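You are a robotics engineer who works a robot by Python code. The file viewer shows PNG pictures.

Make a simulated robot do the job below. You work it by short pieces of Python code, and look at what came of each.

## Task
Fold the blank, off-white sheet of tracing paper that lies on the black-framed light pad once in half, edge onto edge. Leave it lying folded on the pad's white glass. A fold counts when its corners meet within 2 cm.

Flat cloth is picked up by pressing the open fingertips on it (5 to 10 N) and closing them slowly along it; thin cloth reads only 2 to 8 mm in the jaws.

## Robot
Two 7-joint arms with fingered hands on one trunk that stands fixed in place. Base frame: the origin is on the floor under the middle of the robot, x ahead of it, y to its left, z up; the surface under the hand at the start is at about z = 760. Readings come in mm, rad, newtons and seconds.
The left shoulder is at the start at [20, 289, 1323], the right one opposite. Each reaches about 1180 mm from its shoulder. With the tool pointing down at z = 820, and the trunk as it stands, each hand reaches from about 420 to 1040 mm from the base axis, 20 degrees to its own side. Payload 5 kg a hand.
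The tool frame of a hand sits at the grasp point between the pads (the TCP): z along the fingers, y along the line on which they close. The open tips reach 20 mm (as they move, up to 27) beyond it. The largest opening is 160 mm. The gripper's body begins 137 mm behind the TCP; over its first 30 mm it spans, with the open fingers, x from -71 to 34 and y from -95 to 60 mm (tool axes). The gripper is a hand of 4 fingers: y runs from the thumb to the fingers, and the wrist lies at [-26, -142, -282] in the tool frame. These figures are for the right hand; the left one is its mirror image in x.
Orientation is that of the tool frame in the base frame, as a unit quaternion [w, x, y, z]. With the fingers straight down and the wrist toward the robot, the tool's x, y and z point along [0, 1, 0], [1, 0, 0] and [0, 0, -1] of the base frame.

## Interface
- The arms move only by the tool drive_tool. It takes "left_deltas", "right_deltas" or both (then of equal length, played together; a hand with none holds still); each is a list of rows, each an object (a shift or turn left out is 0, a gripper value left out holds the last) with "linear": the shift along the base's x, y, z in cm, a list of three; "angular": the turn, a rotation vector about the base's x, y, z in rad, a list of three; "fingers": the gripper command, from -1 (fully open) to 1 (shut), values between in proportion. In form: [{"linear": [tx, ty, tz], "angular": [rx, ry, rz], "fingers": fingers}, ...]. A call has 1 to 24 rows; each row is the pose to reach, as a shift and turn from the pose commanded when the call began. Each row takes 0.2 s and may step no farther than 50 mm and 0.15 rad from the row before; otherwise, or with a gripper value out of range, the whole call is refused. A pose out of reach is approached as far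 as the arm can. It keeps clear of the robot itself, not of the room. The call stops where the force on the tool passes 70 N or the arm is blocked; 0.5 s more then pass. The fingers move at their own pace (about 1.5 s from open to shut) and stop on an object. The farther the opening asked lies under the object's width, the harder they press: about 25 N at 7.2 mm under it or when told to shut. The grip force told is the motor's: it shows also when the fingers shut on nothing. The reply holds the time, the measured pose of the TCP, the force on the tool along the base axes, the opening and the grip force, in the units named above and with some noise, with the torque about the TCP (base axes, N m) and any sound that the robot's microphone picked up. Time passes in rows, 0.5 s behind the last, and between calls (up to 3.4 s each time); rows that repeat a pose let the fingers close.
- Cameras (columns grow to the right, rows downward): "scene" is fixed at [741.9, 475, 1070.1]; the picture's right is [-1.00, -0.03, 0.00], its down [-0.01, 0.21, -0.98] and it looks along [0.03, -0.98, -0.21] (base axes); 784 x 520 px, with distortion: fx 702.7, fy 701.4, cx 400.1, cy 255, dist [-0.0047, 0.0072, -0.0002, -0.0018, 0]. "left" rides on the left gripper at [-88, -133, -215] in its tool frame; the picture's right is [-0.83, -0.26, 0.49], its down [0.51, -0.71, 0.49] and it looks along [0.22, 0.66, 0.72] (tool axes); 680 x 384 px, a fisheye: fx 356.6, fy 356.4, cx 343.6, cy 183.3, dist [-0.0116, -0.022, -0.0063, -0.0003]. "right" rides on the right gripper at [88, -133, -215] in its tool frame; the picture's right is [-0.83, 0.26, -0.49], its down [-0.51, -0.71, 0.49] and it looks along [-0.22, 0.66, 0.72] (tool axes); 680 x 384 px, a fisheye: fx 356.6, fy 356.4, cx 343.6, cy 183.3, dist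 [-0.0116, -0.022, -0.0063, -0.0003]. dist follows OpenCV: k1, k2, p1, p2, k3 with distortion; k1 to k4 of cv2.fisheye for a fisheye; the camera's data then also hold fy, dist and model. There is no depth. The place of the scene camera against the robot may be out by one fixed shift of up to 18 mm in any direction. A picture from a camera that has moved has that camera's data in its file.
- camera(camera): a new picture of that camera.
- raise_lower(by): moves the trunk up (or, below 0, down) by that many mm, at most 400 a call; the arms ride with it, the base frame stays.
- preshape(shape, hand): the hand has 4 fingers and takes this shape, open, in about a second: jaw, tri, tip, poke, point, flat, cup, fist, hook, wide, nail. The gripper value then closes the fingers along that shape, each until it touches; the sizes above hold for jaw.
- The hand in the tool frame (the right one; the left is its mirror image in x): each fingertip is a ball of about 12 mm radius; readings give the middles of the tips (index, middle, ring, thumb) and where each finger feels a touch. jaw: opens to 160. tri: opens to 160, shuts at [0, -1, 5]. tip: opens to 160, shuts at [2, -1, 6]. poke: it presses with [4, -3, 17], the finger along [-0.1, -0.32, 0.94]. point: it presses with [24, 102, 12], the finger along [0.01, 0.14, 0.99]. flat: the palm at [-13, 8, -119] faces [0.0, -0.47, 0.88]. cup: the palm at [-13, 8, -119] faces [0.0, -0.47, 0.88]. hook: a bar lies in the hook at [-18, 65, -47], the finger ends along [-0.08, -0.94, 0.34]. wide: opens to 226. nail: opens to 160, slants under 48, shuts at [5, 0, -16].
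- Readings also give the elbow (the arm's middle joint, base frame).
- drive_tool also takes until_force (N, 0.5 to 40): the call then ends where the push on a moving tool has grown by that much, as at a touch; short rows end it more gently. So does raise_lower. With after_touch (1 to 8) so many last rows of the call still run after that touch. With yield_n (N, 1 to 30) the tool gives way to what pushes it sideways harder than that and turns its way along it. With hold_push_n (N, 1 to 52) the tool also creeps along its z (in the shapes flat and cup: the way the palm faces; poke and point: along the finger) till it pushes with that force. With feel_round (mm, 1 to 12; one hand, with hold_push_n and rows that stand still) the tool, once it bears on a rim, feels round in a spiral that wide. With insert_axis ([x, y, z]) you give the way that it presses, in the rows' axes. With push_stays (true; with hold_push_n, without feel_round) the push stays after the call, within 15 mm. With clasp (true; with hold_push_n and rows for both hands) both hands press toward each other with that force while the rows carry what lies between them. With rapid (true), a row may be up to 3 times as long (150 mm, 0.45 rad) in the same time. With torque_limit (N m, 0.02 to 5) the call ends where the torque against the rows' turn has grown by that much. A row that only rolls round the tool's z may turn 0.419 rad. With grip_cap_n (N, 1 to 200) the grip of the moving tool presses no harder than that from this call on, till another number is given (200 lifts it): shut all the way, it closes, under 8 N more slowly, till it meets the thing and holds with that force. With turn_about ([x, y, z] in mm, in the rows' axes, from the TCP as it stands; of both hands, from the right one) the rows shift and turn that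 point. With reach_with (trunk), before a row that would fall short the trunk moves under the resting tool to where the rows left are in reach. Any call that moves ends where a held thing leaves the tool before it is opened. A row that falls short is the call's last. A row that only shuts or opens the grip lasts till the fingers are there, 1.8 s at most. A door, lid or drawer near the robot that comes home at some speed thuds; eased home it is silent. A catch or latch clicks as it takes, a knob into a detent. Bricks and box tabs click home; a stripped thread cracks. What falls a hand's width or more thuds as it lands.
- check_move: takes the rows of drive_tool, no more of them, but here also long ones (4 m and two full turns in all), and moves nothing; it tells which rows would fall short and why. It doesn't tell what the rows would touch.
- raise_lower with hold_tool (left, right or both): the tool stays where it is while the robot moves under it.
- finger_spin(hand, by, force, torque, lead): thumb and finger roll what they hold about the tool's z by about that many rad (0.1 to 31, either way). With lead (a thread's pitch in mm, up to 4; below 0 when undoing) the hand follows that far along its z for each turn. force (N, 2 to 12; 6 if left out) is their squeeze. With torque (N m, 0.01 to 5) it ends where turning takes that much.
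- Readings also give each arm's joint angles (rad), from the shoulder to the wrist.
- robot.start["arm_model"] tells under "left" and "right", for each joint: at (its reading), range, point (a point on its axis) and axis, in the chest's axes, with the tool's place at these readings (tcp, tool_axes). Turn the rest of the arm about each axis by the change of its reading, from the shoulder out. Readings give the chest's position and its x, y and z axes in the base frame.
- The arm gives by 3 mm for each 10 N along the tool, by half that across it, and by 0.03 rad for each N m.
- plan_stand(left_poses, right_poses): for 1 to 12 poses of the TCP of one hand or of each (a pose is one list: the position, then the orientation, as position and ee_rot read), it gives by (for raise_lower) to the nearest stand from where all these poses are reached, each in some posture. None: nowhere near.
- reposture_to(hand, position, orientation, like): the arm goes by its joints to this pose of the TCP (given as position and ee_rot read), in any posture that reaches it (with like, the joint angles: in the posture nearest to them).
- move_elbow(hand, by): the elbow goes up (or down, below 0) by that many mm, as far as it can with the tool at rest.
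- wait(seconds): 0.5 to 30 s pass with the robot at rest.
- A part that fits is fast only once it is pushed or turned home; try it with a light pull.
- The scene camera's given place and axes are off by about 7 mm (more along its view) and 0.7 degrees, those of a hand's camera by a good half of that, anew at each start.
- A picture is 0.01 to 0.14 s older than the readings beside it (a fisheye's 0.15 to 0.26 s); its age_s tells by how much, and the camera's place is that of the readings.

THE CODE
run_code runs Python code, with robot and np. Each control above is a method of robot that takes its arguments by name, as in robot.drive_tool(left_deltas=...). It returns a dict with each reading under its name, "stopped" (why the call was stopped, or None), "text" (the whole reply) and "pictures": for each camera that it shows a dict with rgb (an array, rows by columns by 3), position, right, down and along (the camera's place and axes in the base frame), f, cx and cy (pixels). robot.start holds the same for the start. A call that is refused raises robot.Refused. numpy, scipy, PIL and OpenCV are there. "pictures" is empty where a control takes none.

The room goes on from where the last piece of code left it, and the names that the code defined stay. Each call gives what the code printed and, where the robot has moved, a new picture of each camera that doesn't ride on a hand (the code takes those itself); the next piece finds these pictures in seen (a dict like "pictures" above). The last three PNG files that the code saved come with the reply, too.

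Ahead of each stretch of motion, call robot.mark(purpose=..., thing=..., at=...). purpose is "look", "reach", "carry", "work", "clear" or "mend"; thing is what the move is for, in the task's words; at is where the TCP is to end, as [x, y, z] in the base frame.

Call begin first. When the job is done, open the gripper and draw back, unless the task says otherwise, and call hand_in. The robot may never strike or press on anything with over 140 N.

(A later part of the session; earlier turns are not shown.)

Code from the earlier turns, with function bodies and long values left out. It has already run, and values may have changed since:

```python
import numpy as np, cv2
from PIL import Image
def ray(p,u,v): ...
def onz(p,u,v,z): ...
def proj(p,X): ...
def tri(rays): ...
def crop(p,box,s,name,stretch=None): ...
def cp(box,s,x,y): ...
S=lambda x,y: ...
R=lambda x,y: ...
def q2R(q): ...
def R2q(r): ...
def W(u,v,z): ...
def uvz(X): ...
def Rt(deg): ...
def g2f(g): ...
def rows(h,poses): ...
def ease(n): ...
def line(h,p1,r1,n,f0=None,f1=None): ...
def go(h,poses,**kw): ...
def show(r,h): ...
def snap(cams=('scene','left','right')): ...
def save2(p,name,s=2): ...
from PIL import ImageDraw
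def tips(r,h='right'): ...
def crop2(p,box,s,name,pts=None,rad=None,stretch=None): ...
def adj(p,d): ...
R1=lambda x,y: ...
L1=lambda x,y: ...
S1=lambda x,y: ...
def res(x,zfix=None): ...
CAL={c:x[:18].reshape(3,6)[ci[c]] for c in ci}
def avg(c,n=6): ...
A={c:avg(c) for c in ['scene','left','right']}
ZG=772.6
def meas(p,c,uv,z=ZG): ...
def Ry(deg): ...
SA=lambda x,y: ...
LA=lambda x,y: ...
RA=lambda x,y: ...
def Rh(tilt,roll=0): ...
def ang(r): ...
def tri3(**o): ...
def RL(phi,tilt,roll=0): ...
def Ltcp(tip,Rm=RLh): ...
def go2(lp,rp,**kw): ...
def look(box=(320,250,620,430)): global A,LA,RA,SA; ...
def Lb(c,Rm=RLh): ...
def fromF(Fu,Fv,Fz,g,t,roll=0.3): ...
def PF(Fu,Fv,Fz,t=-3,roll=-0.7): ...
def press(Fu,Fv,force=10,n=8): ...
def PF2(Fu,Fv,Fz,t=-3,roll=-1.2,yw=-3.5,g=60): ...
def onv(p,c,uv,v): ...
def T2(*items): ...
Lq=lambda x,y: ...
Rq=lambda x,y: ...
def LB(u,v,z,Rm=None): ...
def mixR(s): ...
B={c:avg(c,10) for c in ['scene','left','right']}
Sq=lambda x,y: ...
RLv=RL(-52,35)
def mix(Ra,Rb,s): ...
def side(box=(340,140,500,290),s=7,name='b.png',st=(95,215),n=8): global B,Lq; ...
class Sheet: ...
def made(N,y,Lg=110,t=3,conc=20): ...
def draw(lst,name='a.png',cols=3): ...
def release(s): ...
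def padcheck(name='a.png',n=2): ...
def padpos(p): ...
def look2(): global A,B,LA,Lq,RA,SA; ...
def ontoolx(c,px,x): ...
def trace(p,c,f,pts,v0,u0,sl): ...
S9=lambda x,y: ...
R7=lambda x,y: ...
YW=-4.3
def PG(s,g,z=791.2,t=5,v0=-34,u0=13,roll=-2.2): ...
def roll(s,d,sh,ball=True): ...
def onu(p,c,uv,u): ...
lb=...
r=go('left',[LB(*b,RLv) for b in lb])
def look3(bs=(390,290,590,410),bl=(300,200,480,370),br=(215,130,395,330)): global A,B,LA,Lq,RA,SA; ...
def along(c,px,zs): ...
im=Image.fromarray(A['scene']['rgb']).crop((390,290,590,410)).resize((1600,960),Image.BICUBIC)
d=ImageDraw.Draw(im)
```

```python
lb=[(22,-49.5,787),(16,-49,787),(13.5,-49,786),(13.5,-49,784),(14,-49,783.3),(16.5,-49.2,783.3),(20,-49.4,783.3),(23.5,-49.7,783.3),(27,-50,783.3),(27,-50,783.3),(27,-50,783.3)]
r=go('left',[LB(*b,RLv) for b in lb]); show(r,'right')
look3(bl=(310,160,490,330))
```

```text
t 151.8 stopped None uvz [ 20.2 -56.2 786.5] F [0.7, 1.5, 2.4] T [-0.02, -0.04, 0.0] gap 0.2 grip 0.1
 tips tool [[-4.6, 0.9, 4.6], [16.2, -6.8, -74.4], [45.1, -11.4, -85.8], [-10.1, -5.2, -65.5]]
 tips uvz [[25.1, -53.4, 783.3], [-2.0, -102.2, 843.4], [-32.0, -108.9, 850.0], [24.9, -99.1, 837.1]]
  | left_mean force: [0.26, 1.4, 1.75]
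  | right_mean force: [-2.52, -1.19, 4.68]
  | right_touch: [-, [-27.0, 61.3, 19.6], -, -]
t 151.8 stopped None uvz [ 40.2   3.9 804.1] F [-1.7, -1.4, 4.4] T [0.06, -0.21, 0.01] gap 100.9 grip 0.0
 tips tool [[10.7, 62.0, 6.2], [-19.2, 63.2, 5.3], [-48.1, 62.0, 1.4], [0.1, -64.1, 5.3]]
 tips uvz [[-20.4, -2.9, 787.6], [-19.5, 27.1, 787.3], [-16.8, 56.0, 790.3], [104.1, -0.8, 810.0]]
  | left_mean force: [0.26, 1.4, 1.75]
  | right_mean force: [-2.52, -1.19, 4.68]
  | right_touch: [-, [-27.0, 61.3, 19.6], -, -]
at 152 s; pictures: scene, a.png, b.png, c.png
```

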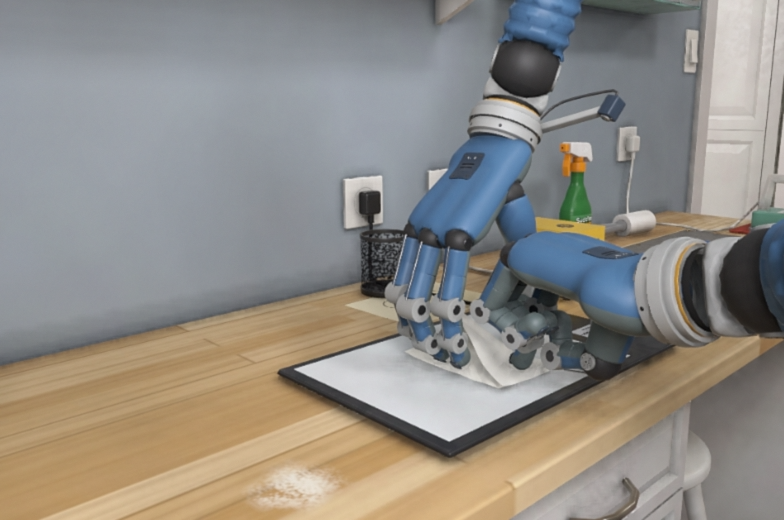

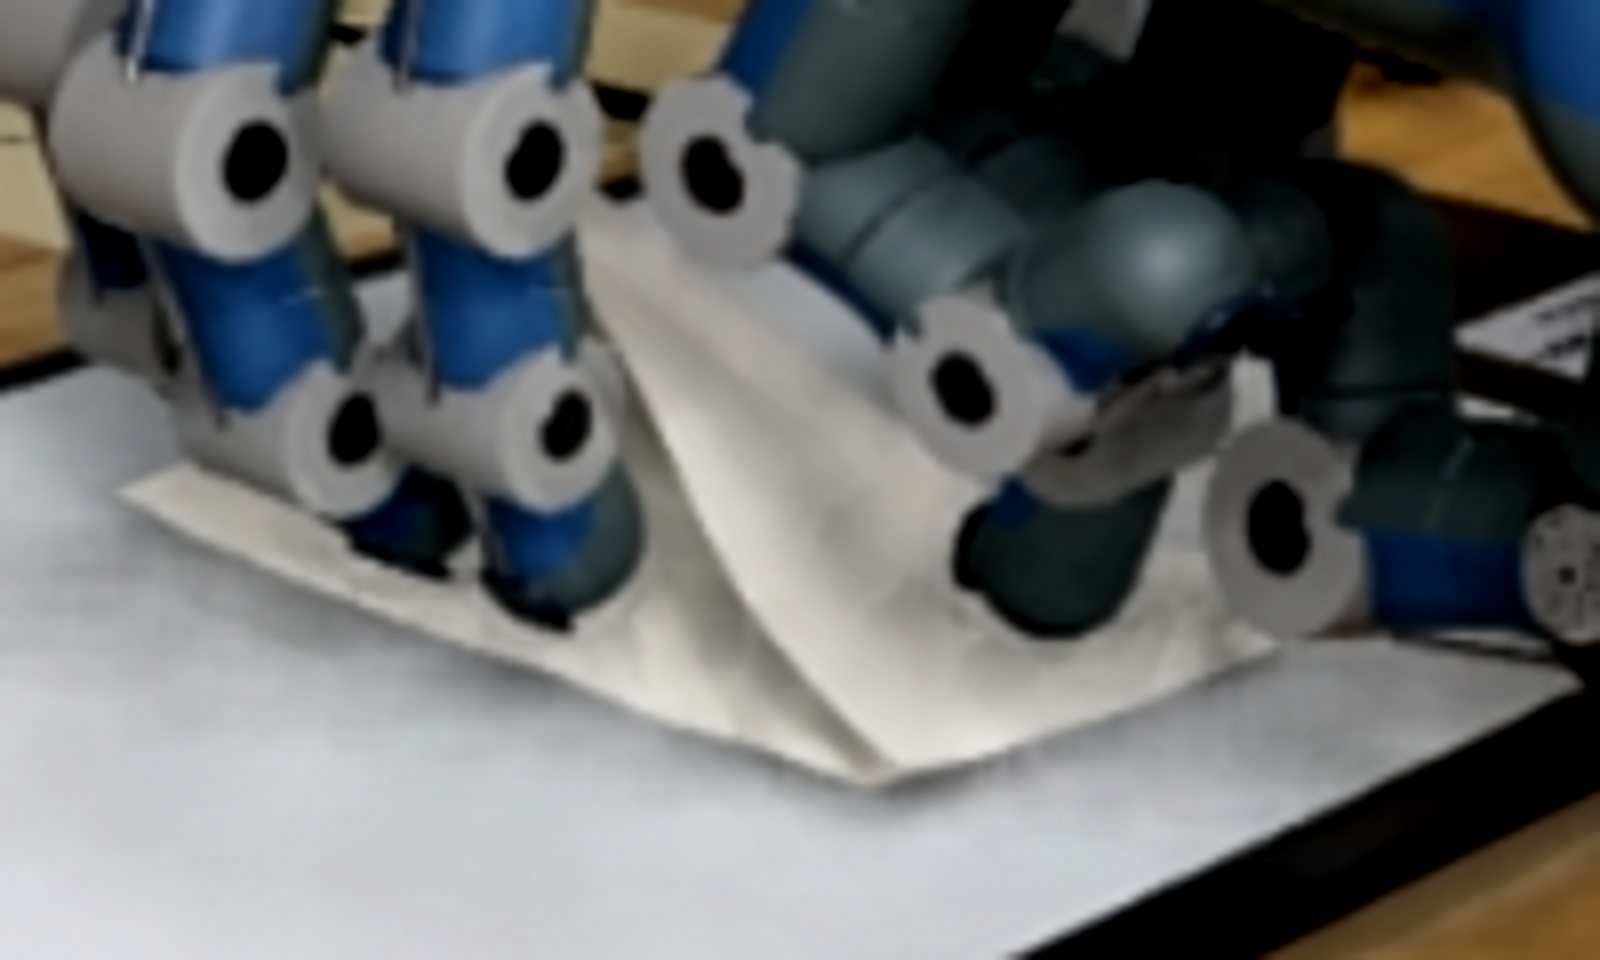

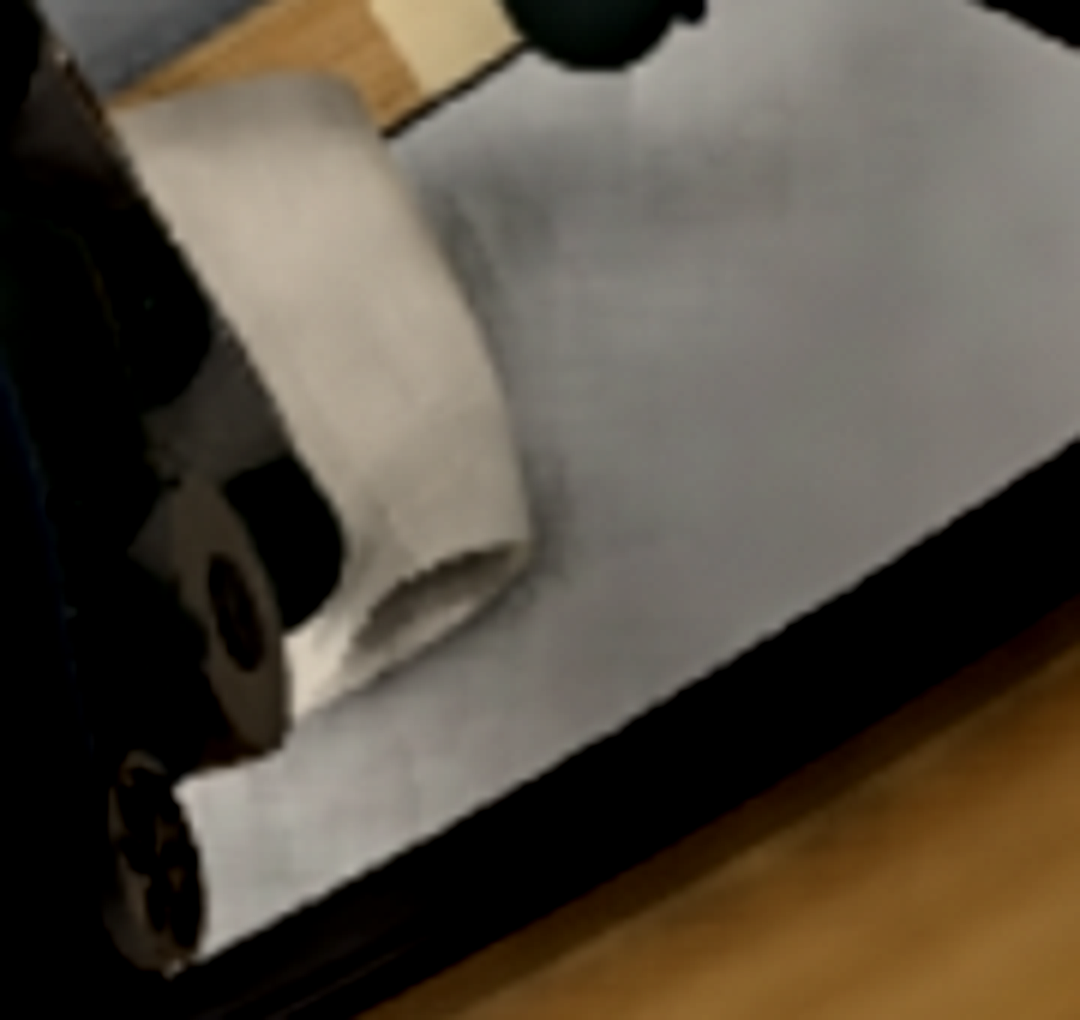

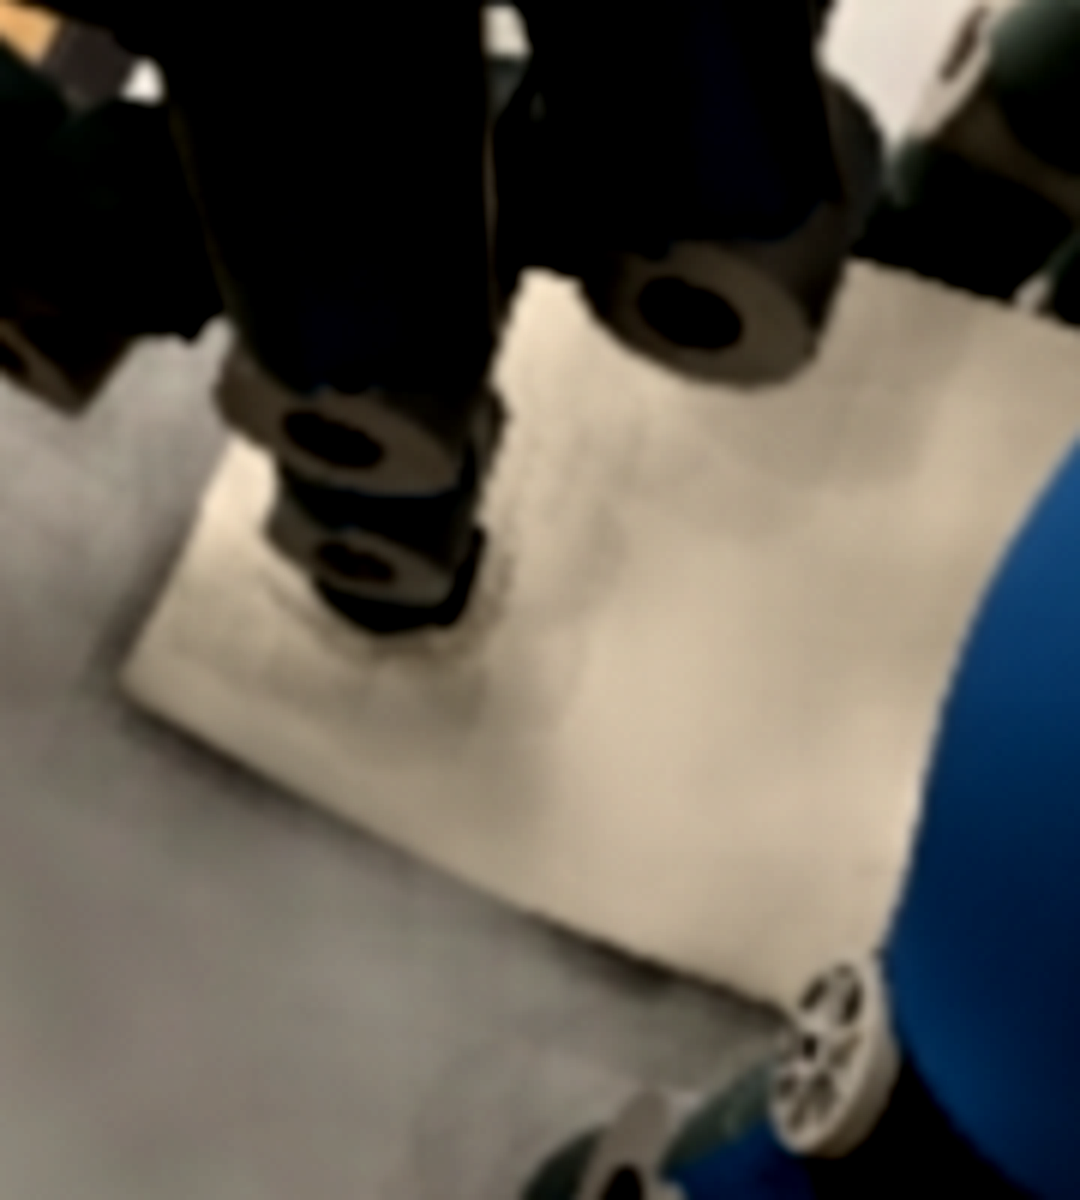

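```python
lb=[(27,-50,782.3),(27.5,-50,781.6),(30,-50.2,781.6),(33,-50.4,781.6),(36,-50.7,781.6),(36,-50.7,781.6),(36,-50.7,781.6)]
r=go('left',[LB(*b,RLv) for b in lb]); show(r,'right')
look3(bl=(310,160,490,330))
```

```text
t 153.3 stopped None uvz [ 26.2 -56.9 787.3] F [3.1, 3.9, 6.3] T [-0.01, -0.03, 0.03] gap 0.2 grip 0.1
 tips tool [[-4.6, 0.9, 4.6], [16.2, -6.8, -74.4], [45.1, -11.4, -85.8], [-10.3, -5.9, -64.1]]
 tips uvz [[31.1, -54.0, 784.1], [4.3, -103.0, 844.2], [-25.6, -109.8, 850.8], [31.4, -99.6, 836.2]]
  | left_mean force: [2.08, 4.14, 5.68]
  | right_mean force: [-2.62, -0.47, 5.13]
  | right_touch: [-, [-26.9, 61.3, 20.7], -, -]
t 153.3 stopped None uvz [ 40.    3.7 804.3] F [-3.5, -0.1, 5.2] T [0.04, -0.19, 0.05] gap 100.4 grip 0.1
 tips tool [[10.7, 62.0, 6.2], [-19.7, 61.8, 6.2], [-48.1, 62.0, 1.4], [0.1, -64.1, 5.3]]
 tips uvz [[-20.7, -3.0, 787.9], [-18.3, 27.2, 786.8], [-17.1, 55.8, 790.4], [103.8, -0.9, 810.1]]
  | left_mean force: [2.08, 4.14, 5.68]
  | right_mean force: [-2.62, -0.47, 5.13]
  | right_touch: [-, [-26.9, 61.3, 20.7], -, -]
at 153 s; pictures: scene, a.png, b.png, c.png
```

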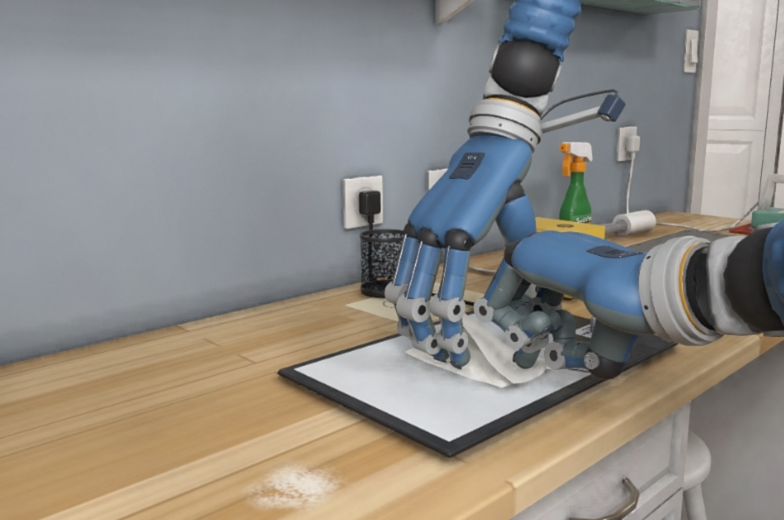

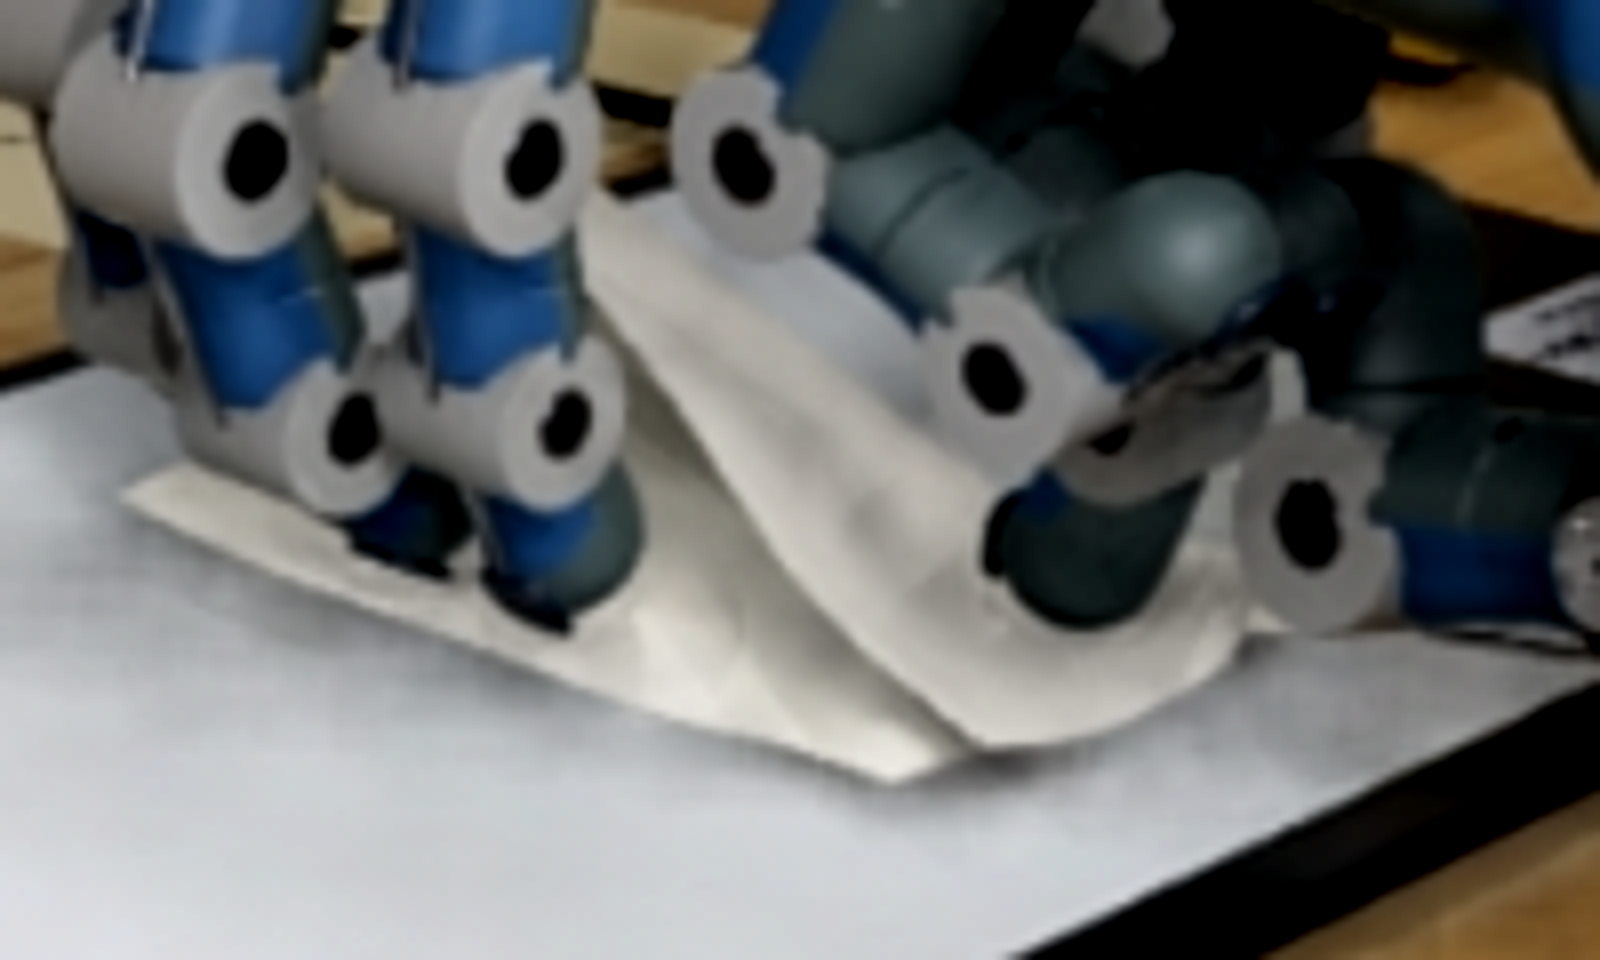

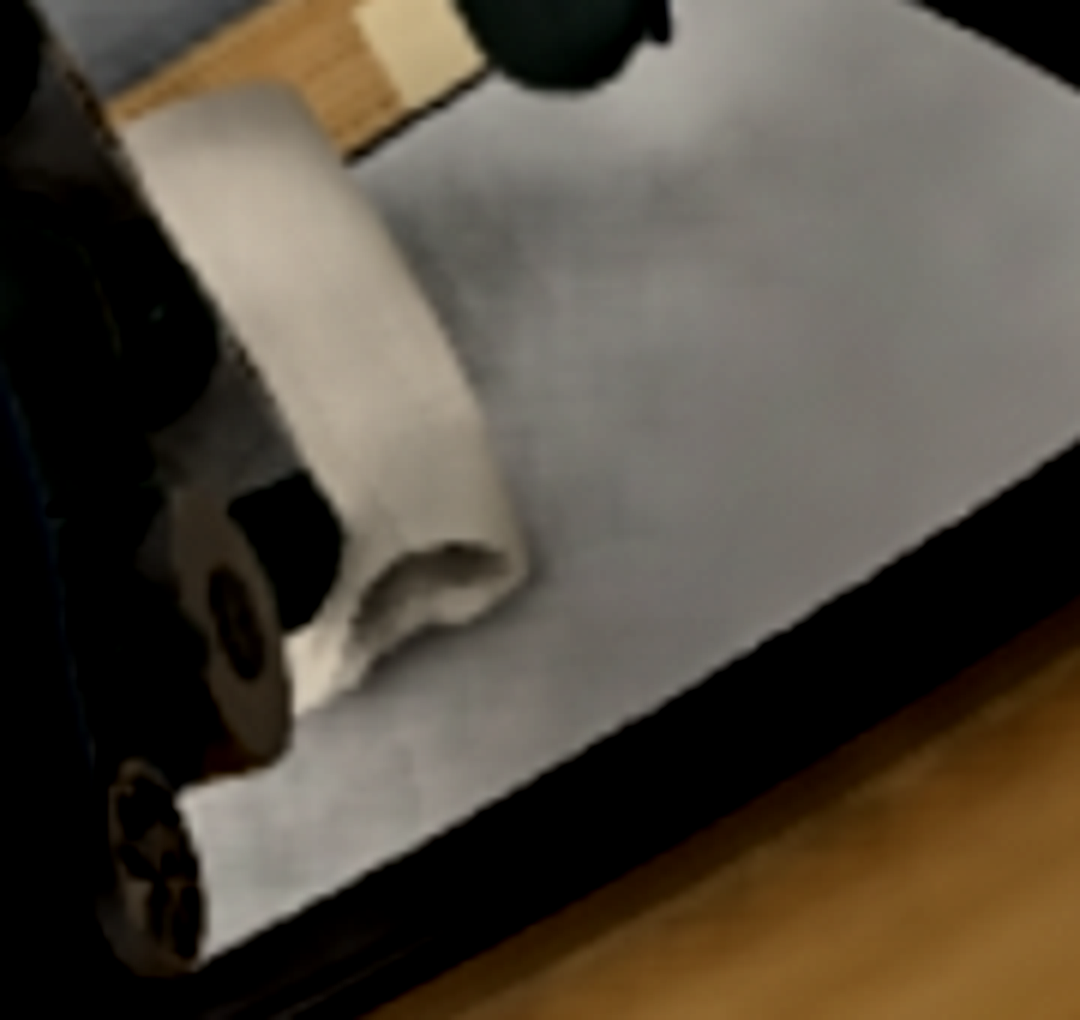

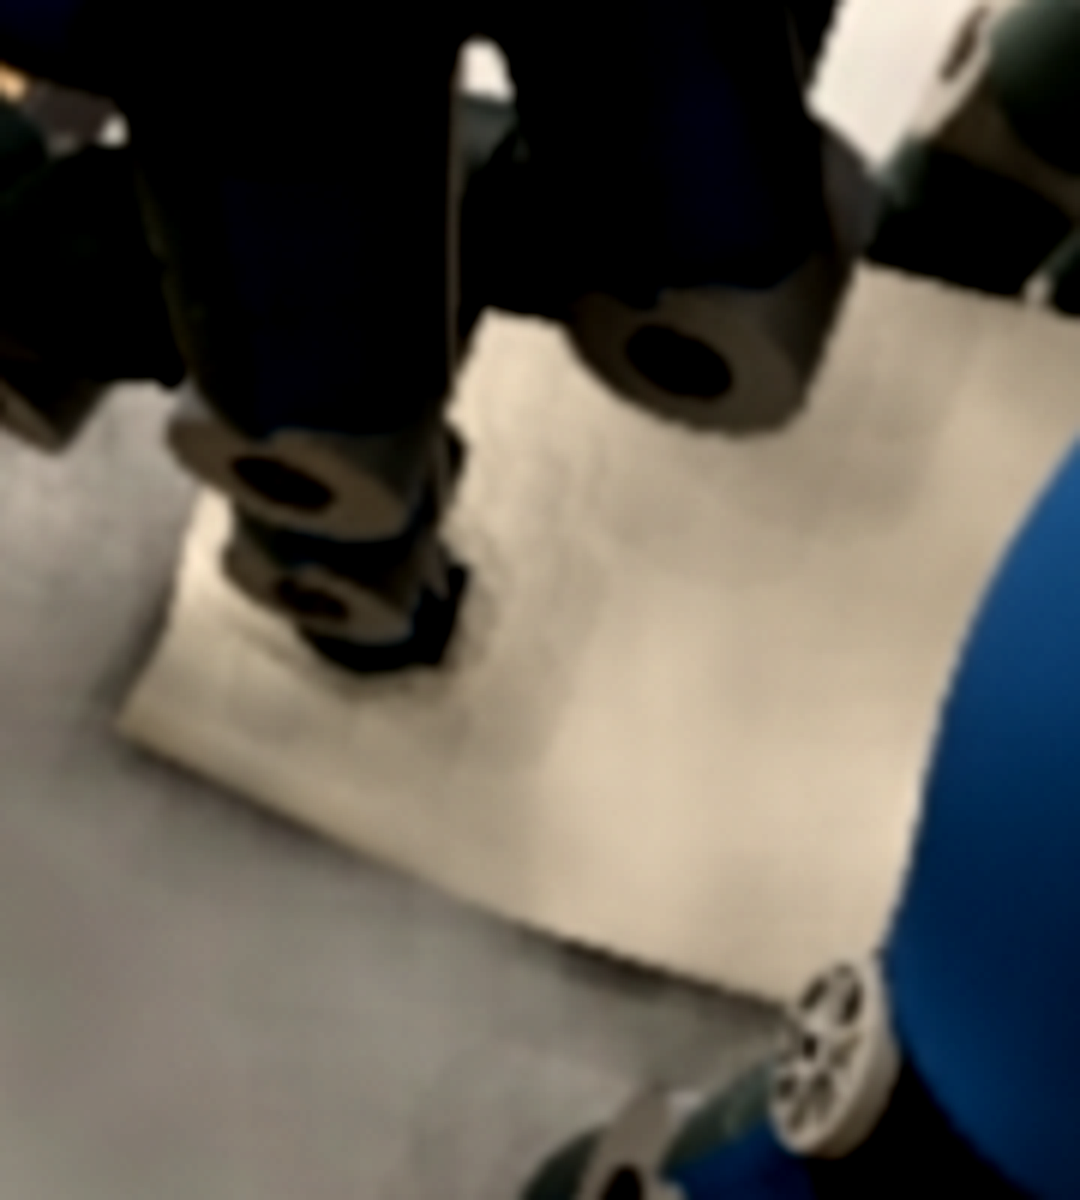

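```python
bx=(350,225,420,295); crop2(A['left'],bx,16,'b.png',stretch=(95,205)); Lq=lambda x,y:cp(bx,16,x,y)
print('apex near',tri3(left=(525,572),right=(116,725)))
print('bottom near corner',[uvz(meas(A['scene'],'scene',SA(892,782),z)) for z in (ZG,ZG+3)])
print('top near corner',[uvz(meas(A['scene'],'scene',SA(985,748),z)) for z in (ZG+2,ZG+6)])
print('top'); trace(A['left'],'left',LA,[(345,660),(362,600),(395,562),(440,543),(480,540),(510,552),(526,575)],-71,0,-.08)
print('bot'); trace(A['left'],'left',LA,[(526,575),(500,600),(465,622),(425,632),(385,655),(350,690),(300,715)],-71,0,-.08)
```

```text
apex near (array([ 63. , -75. , 775.4]), [1.2, 1.2])
bottom near corner [array([-28.8, -67. , 772.6]), array([-34.4, -71.3, 775.6])]
top near corner [array([-15. , -71.5, 774.6]), array([-22.8, -77.2, 778.6])]
top
[ 41.  -74.3   4.5] 0.0
[ 46.8 -74.7  10.2] 8.1
[ 52.5 -75.2  12.3] 14.2
[ 58.  -75.6  11.6] 19.8
[ 62.  -76.    9.4] 24.4
[ 64.1 -76.1   6.2] 28.2
[ 64.1 -76.1   2.6] 31.8
bot
[ 64.1 -76.1   2.6] 0.0
[ 60.  -75.8   1.5] 4.3
[ 55.2 -75.4   1.2] 9.1
[ 50.6 -75.    2.6] 13.9
[ 45.2 -74.6   2.5] 19.3
[ 39.3 -74.1   0.7] 25.5
[ 32.6 -73.6   0.9] 32.2
at 153 s; pictures: b.png
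```

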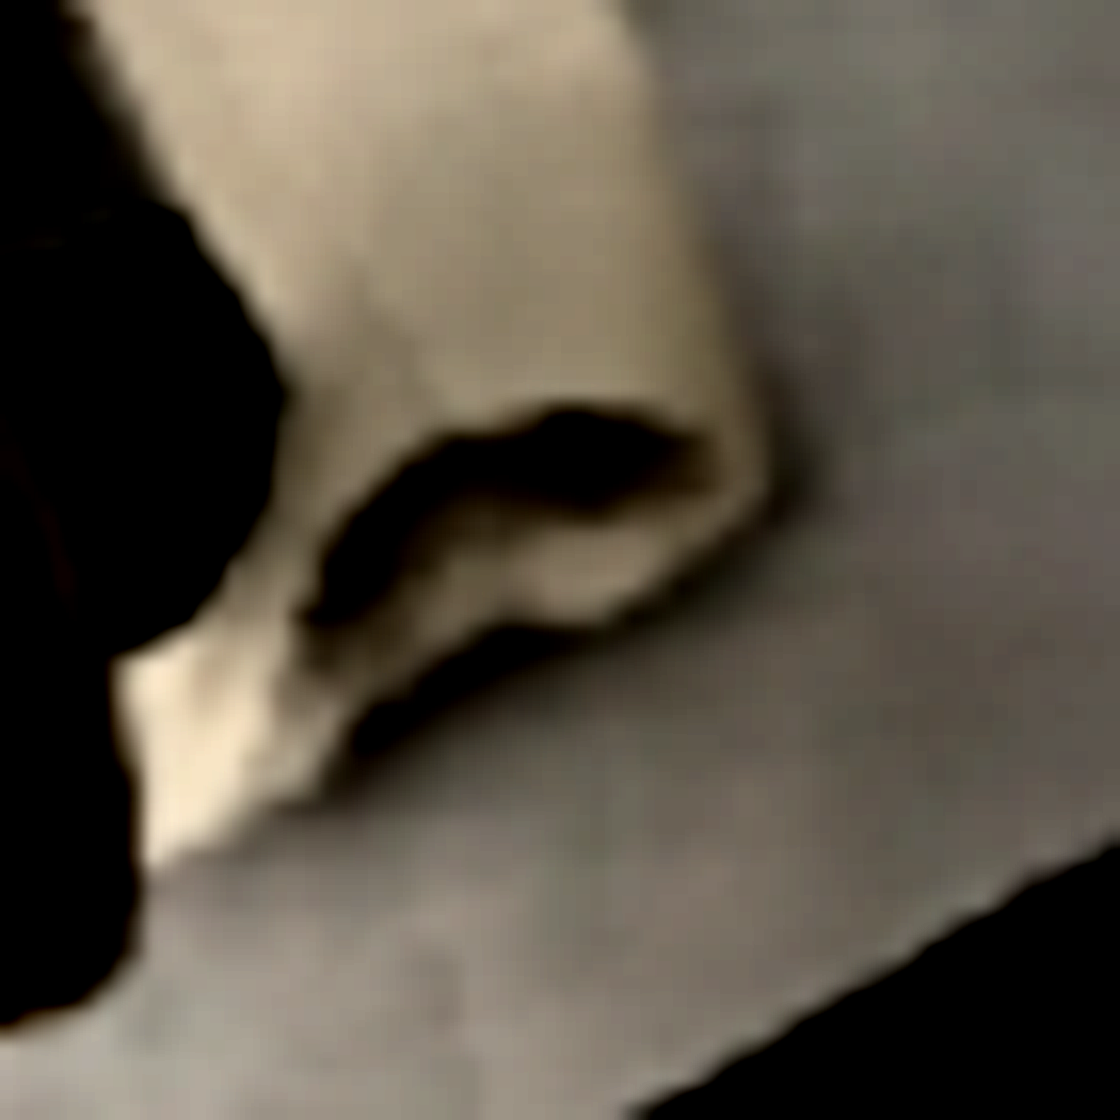

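```python
lb=[(38,-50.8,781.9),(40.5,-51,781.9),(43,-51.2,781.9),(43,-51.2,781.9),(43,-51.2,781.9)]
r=go('left',[LB(*b,RLv) for b in lb]); show(r,'right')
look3(bl=(310,160,490,330))
bx=(340,205,430,295); crop2(A['left'],bx,12,'b.png',stretch=(85,205)); LA=Lq=lambda x,y:cp(bx,12,x,y)
```

```text
t 154.9 stopped None uvz [ 34.3 -56.8 787.5] F [3.2, 3.0, 7.0] T [-0.03, 0.02, -0.01] gap 0.2 grip 0.0
 tips tool [[-5.5, 2.8, 5.2], [16.2, -6.8, -74.4], [45.1, -11.4, -85.8], [-9.9, -5.4, -65.9]]
 tips uvz [[40.4, -52.2, 784.9], [12.3, -102.9, 844.4], [-17.7, -109.7, 851.0], [38.9, -100.1, 838.3]]
  | left_mean force: [2.63, 3.45, 5.85]
  | right_mean force: [-2.65, -0.54, 5.18]
  | right_touch: [-, [-26.8, 61.3, 20.9], -, -]
t 154.9 stopped None uvz [ 40.    3.7 804.3] F [-2.2, -0.6, 3.9] T [0.07, -0.16, 0.03] gap 100.4 grip 0.1
 tips tool [[10.7, 62.0, 6.2], [-19.7, 61.8, 6.2], [-48.1, 62.0, 1.4], [0.1, -64.1, 5.3]]
 tips uvz [[-20.7, -3.0, 787.9], [-18.3, 27.2, 786.8], [-17.1, 55.8, 790.4], [103.8, -0.9, 810.1]]
  | left_mean force: [2.63, 3.45, 5.85]
  | right_mean force: [-2.65, -0.54, 5.18]
  | right_touch: [-, [-26.8, 61.3, 20.9], -, -]
at 155 s; pictures: scene, a.png, c.png, b.png
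```

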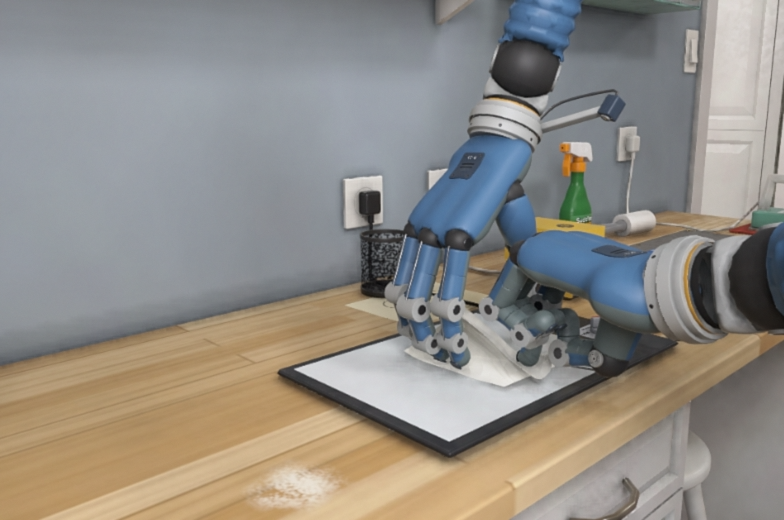

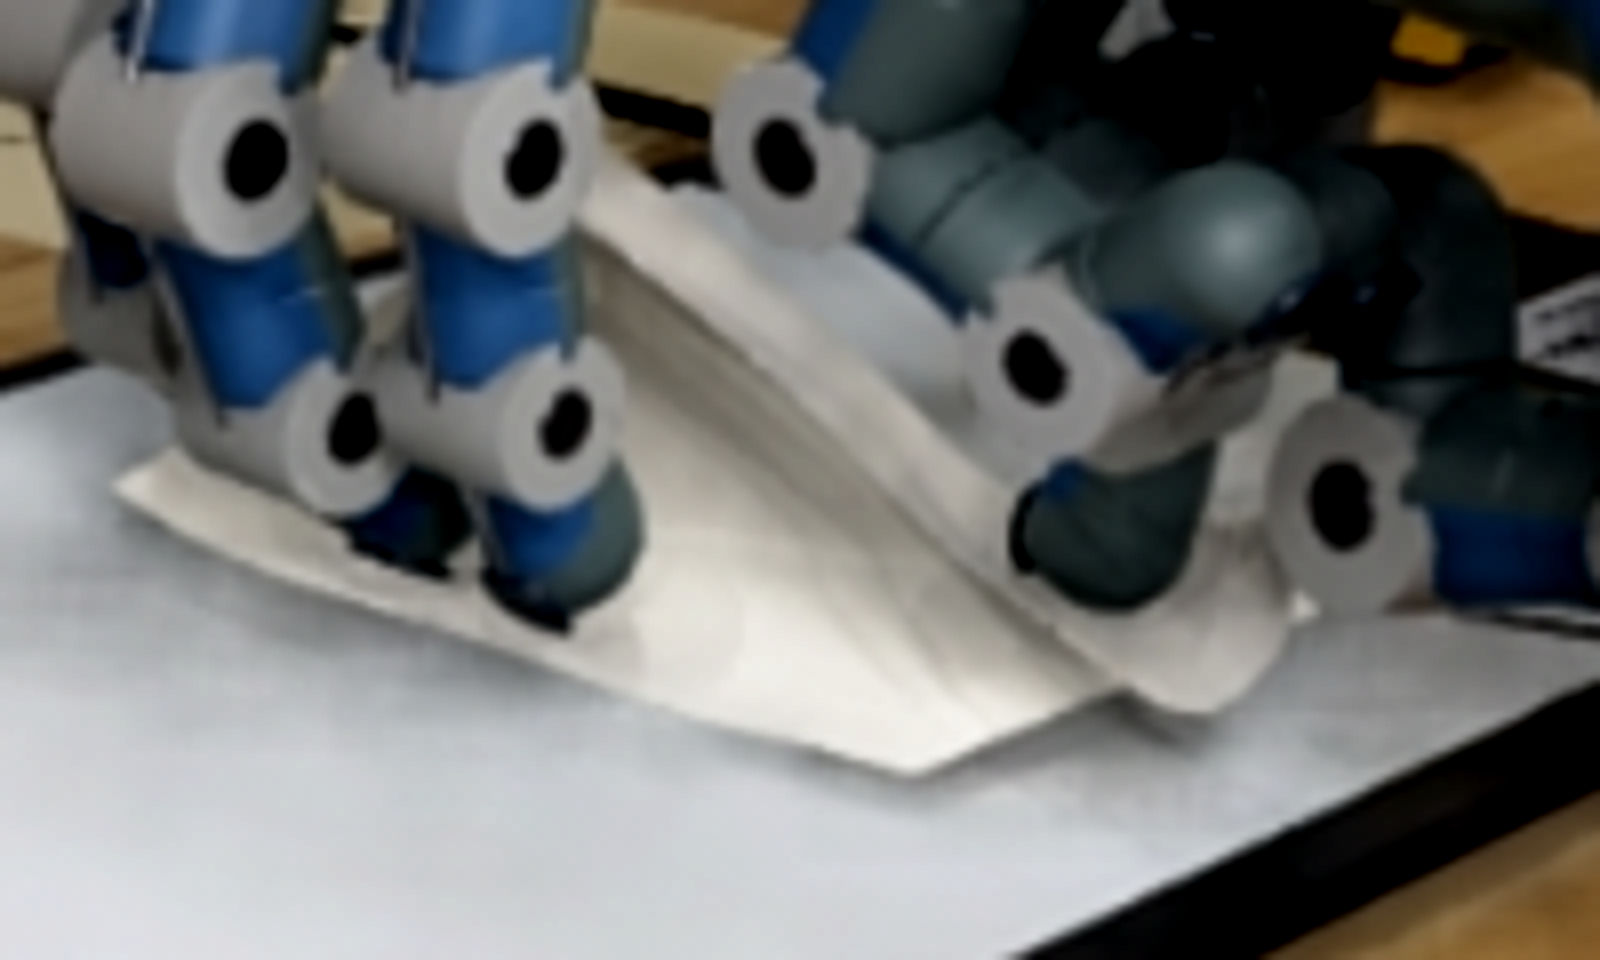

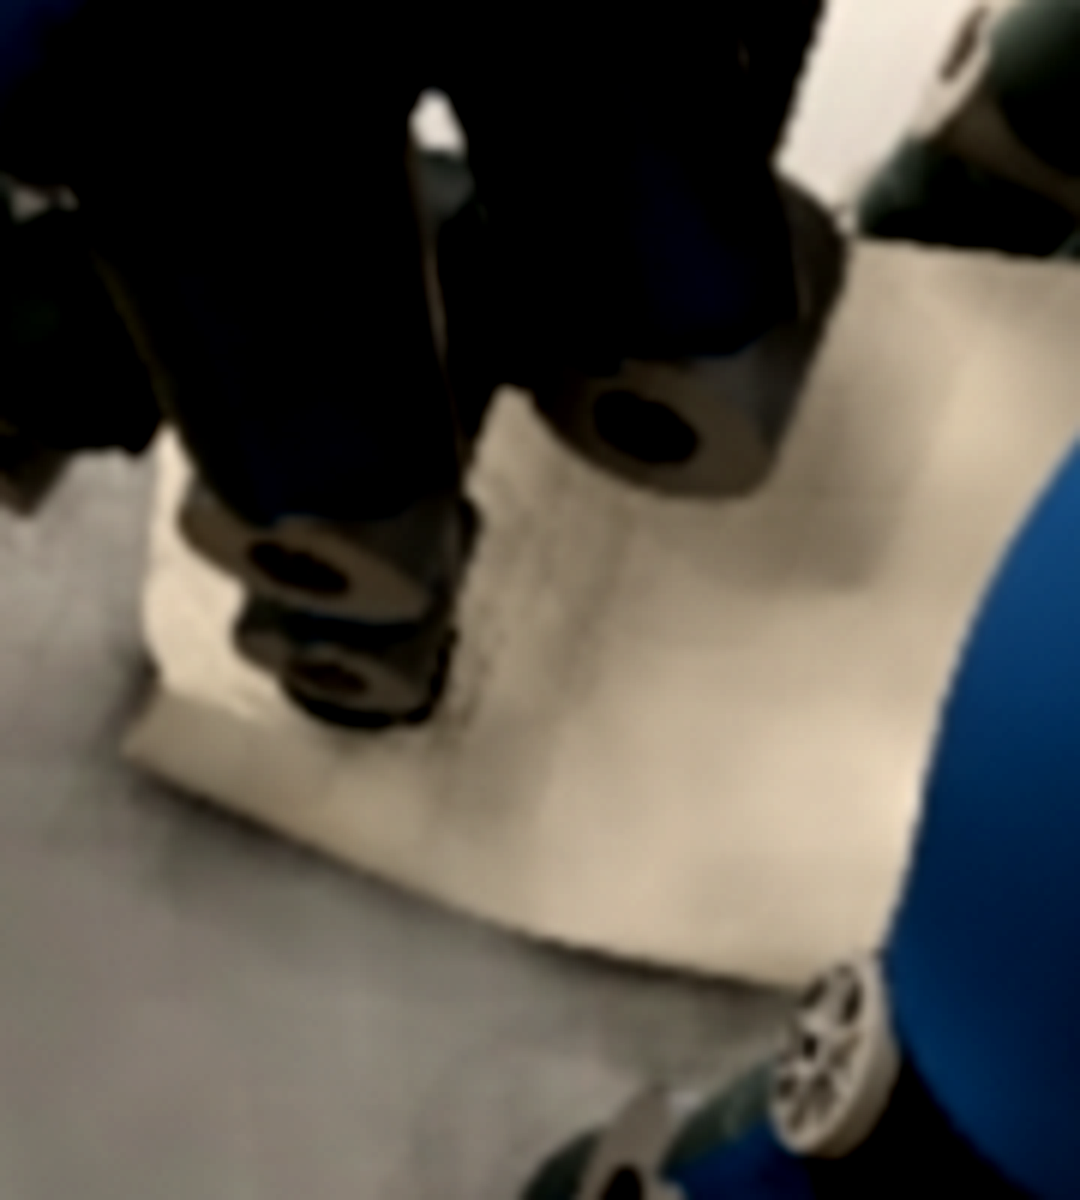

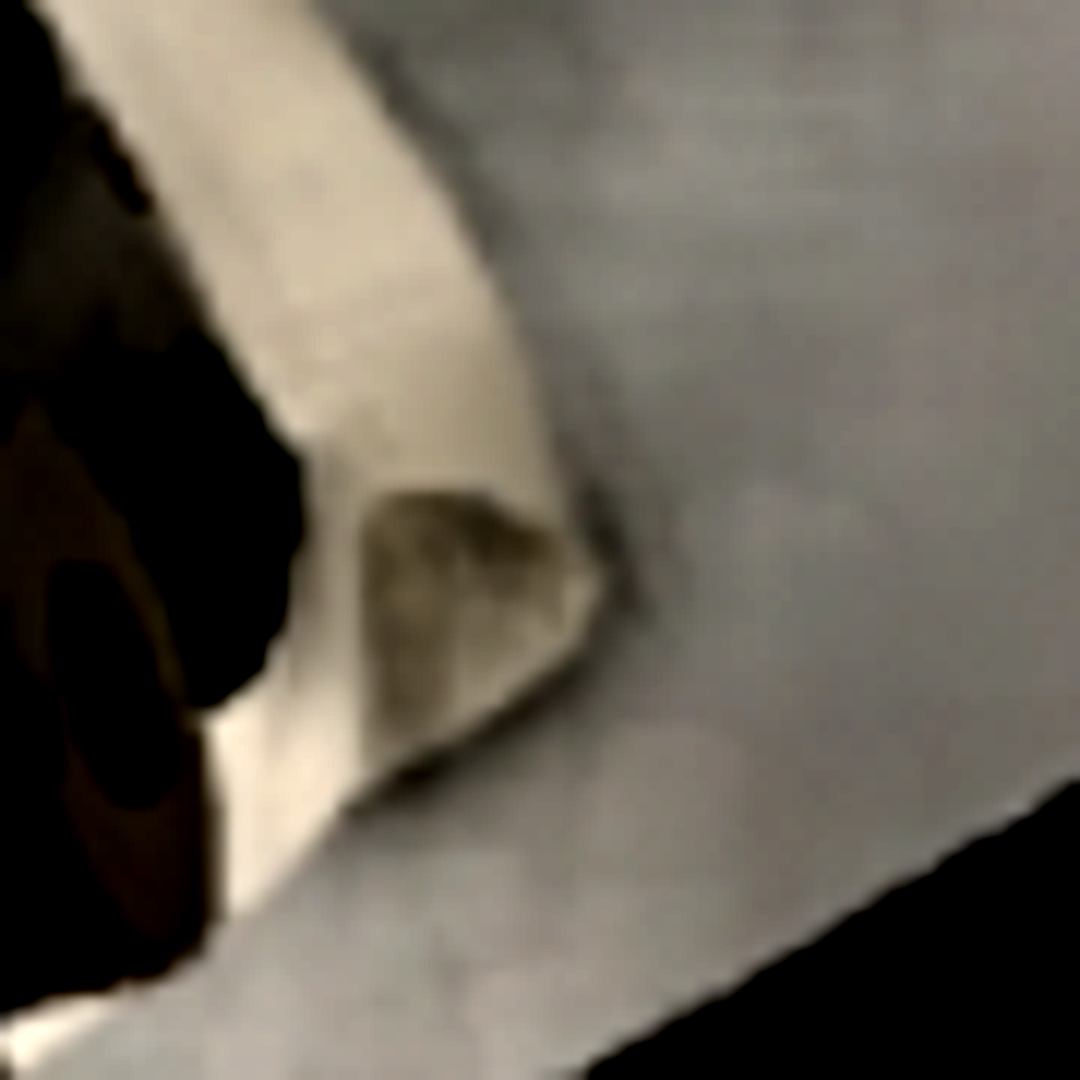

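```python
robot.mark(purpose='clear',thing='let go of the tracing paper to see whether the fold holds',at=[float(x) for x in LB(25,-52,848,RLv)[0]])
lb=[(41,-51,785),(38,-51,790),(33,-51,799),(28,-51,812),(25,-51,827),(24,-51,840),(24,-51,848),(24,-51,851),(24,-51,851),(24,-51,851),(24,-51,851)]
rb=[(-22,8,787.5)]*4+[(-22,8,790),(-24,8,795),(-30,10,799),(-39,14,803),(-48,20,806),(-54,27,808),(-56,31,809)]
r=go2([LB(*b,RLv) for b in lb],[PF2(*b,t=-10,roll=-2,yw=YW,g=100)[:2]+(None,) for b in rb])
look3(bs=(370,290,590,410),bl=(290,190,470,370),br=(195,130,395,330))
```

```text
t 157.6 stopped None uvz [ 17.5 -56.7 855.1] F [-0.1, -0.2, -0.7] T [0.0, 0.03, -0.03] gap 0.2 grip 0.1
 tips tool [[-4.8, 0.4, 5.1], [16.2, -6.8, -74.4], [45.1, -11.4, -85.8], [-9.9, -5.4, -65.9]]
 tips uvz [[22.7, -54.1, 851.2], [-5.0, -102.6, 912.0], [-35.0, -109.1, 918.5], [21.7, -99.9, 906.0]]
t 157.6 stopped None uvz [  4.7  27.2 824.2] F [-0.1, -0.1, -0.3] T [0.0, 0.03, -0.02] gap 100.9 grip 0.1
 tips tool [[10.7, 62.0, 6.2], [-20.0, 62.6, 5.8], [-48.1, 62.0, 1.4], [0.1, -64.1, 5.3]]
 tips uvz [[-55.8, 20.3, 807.5], [-54.2, 50.9, 806.6], [-52.4, 79.1, 809.9], [68.6, 22.7, 830.4]]
at 158 s; pictures: scene, a.png, b.png, c.png
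```

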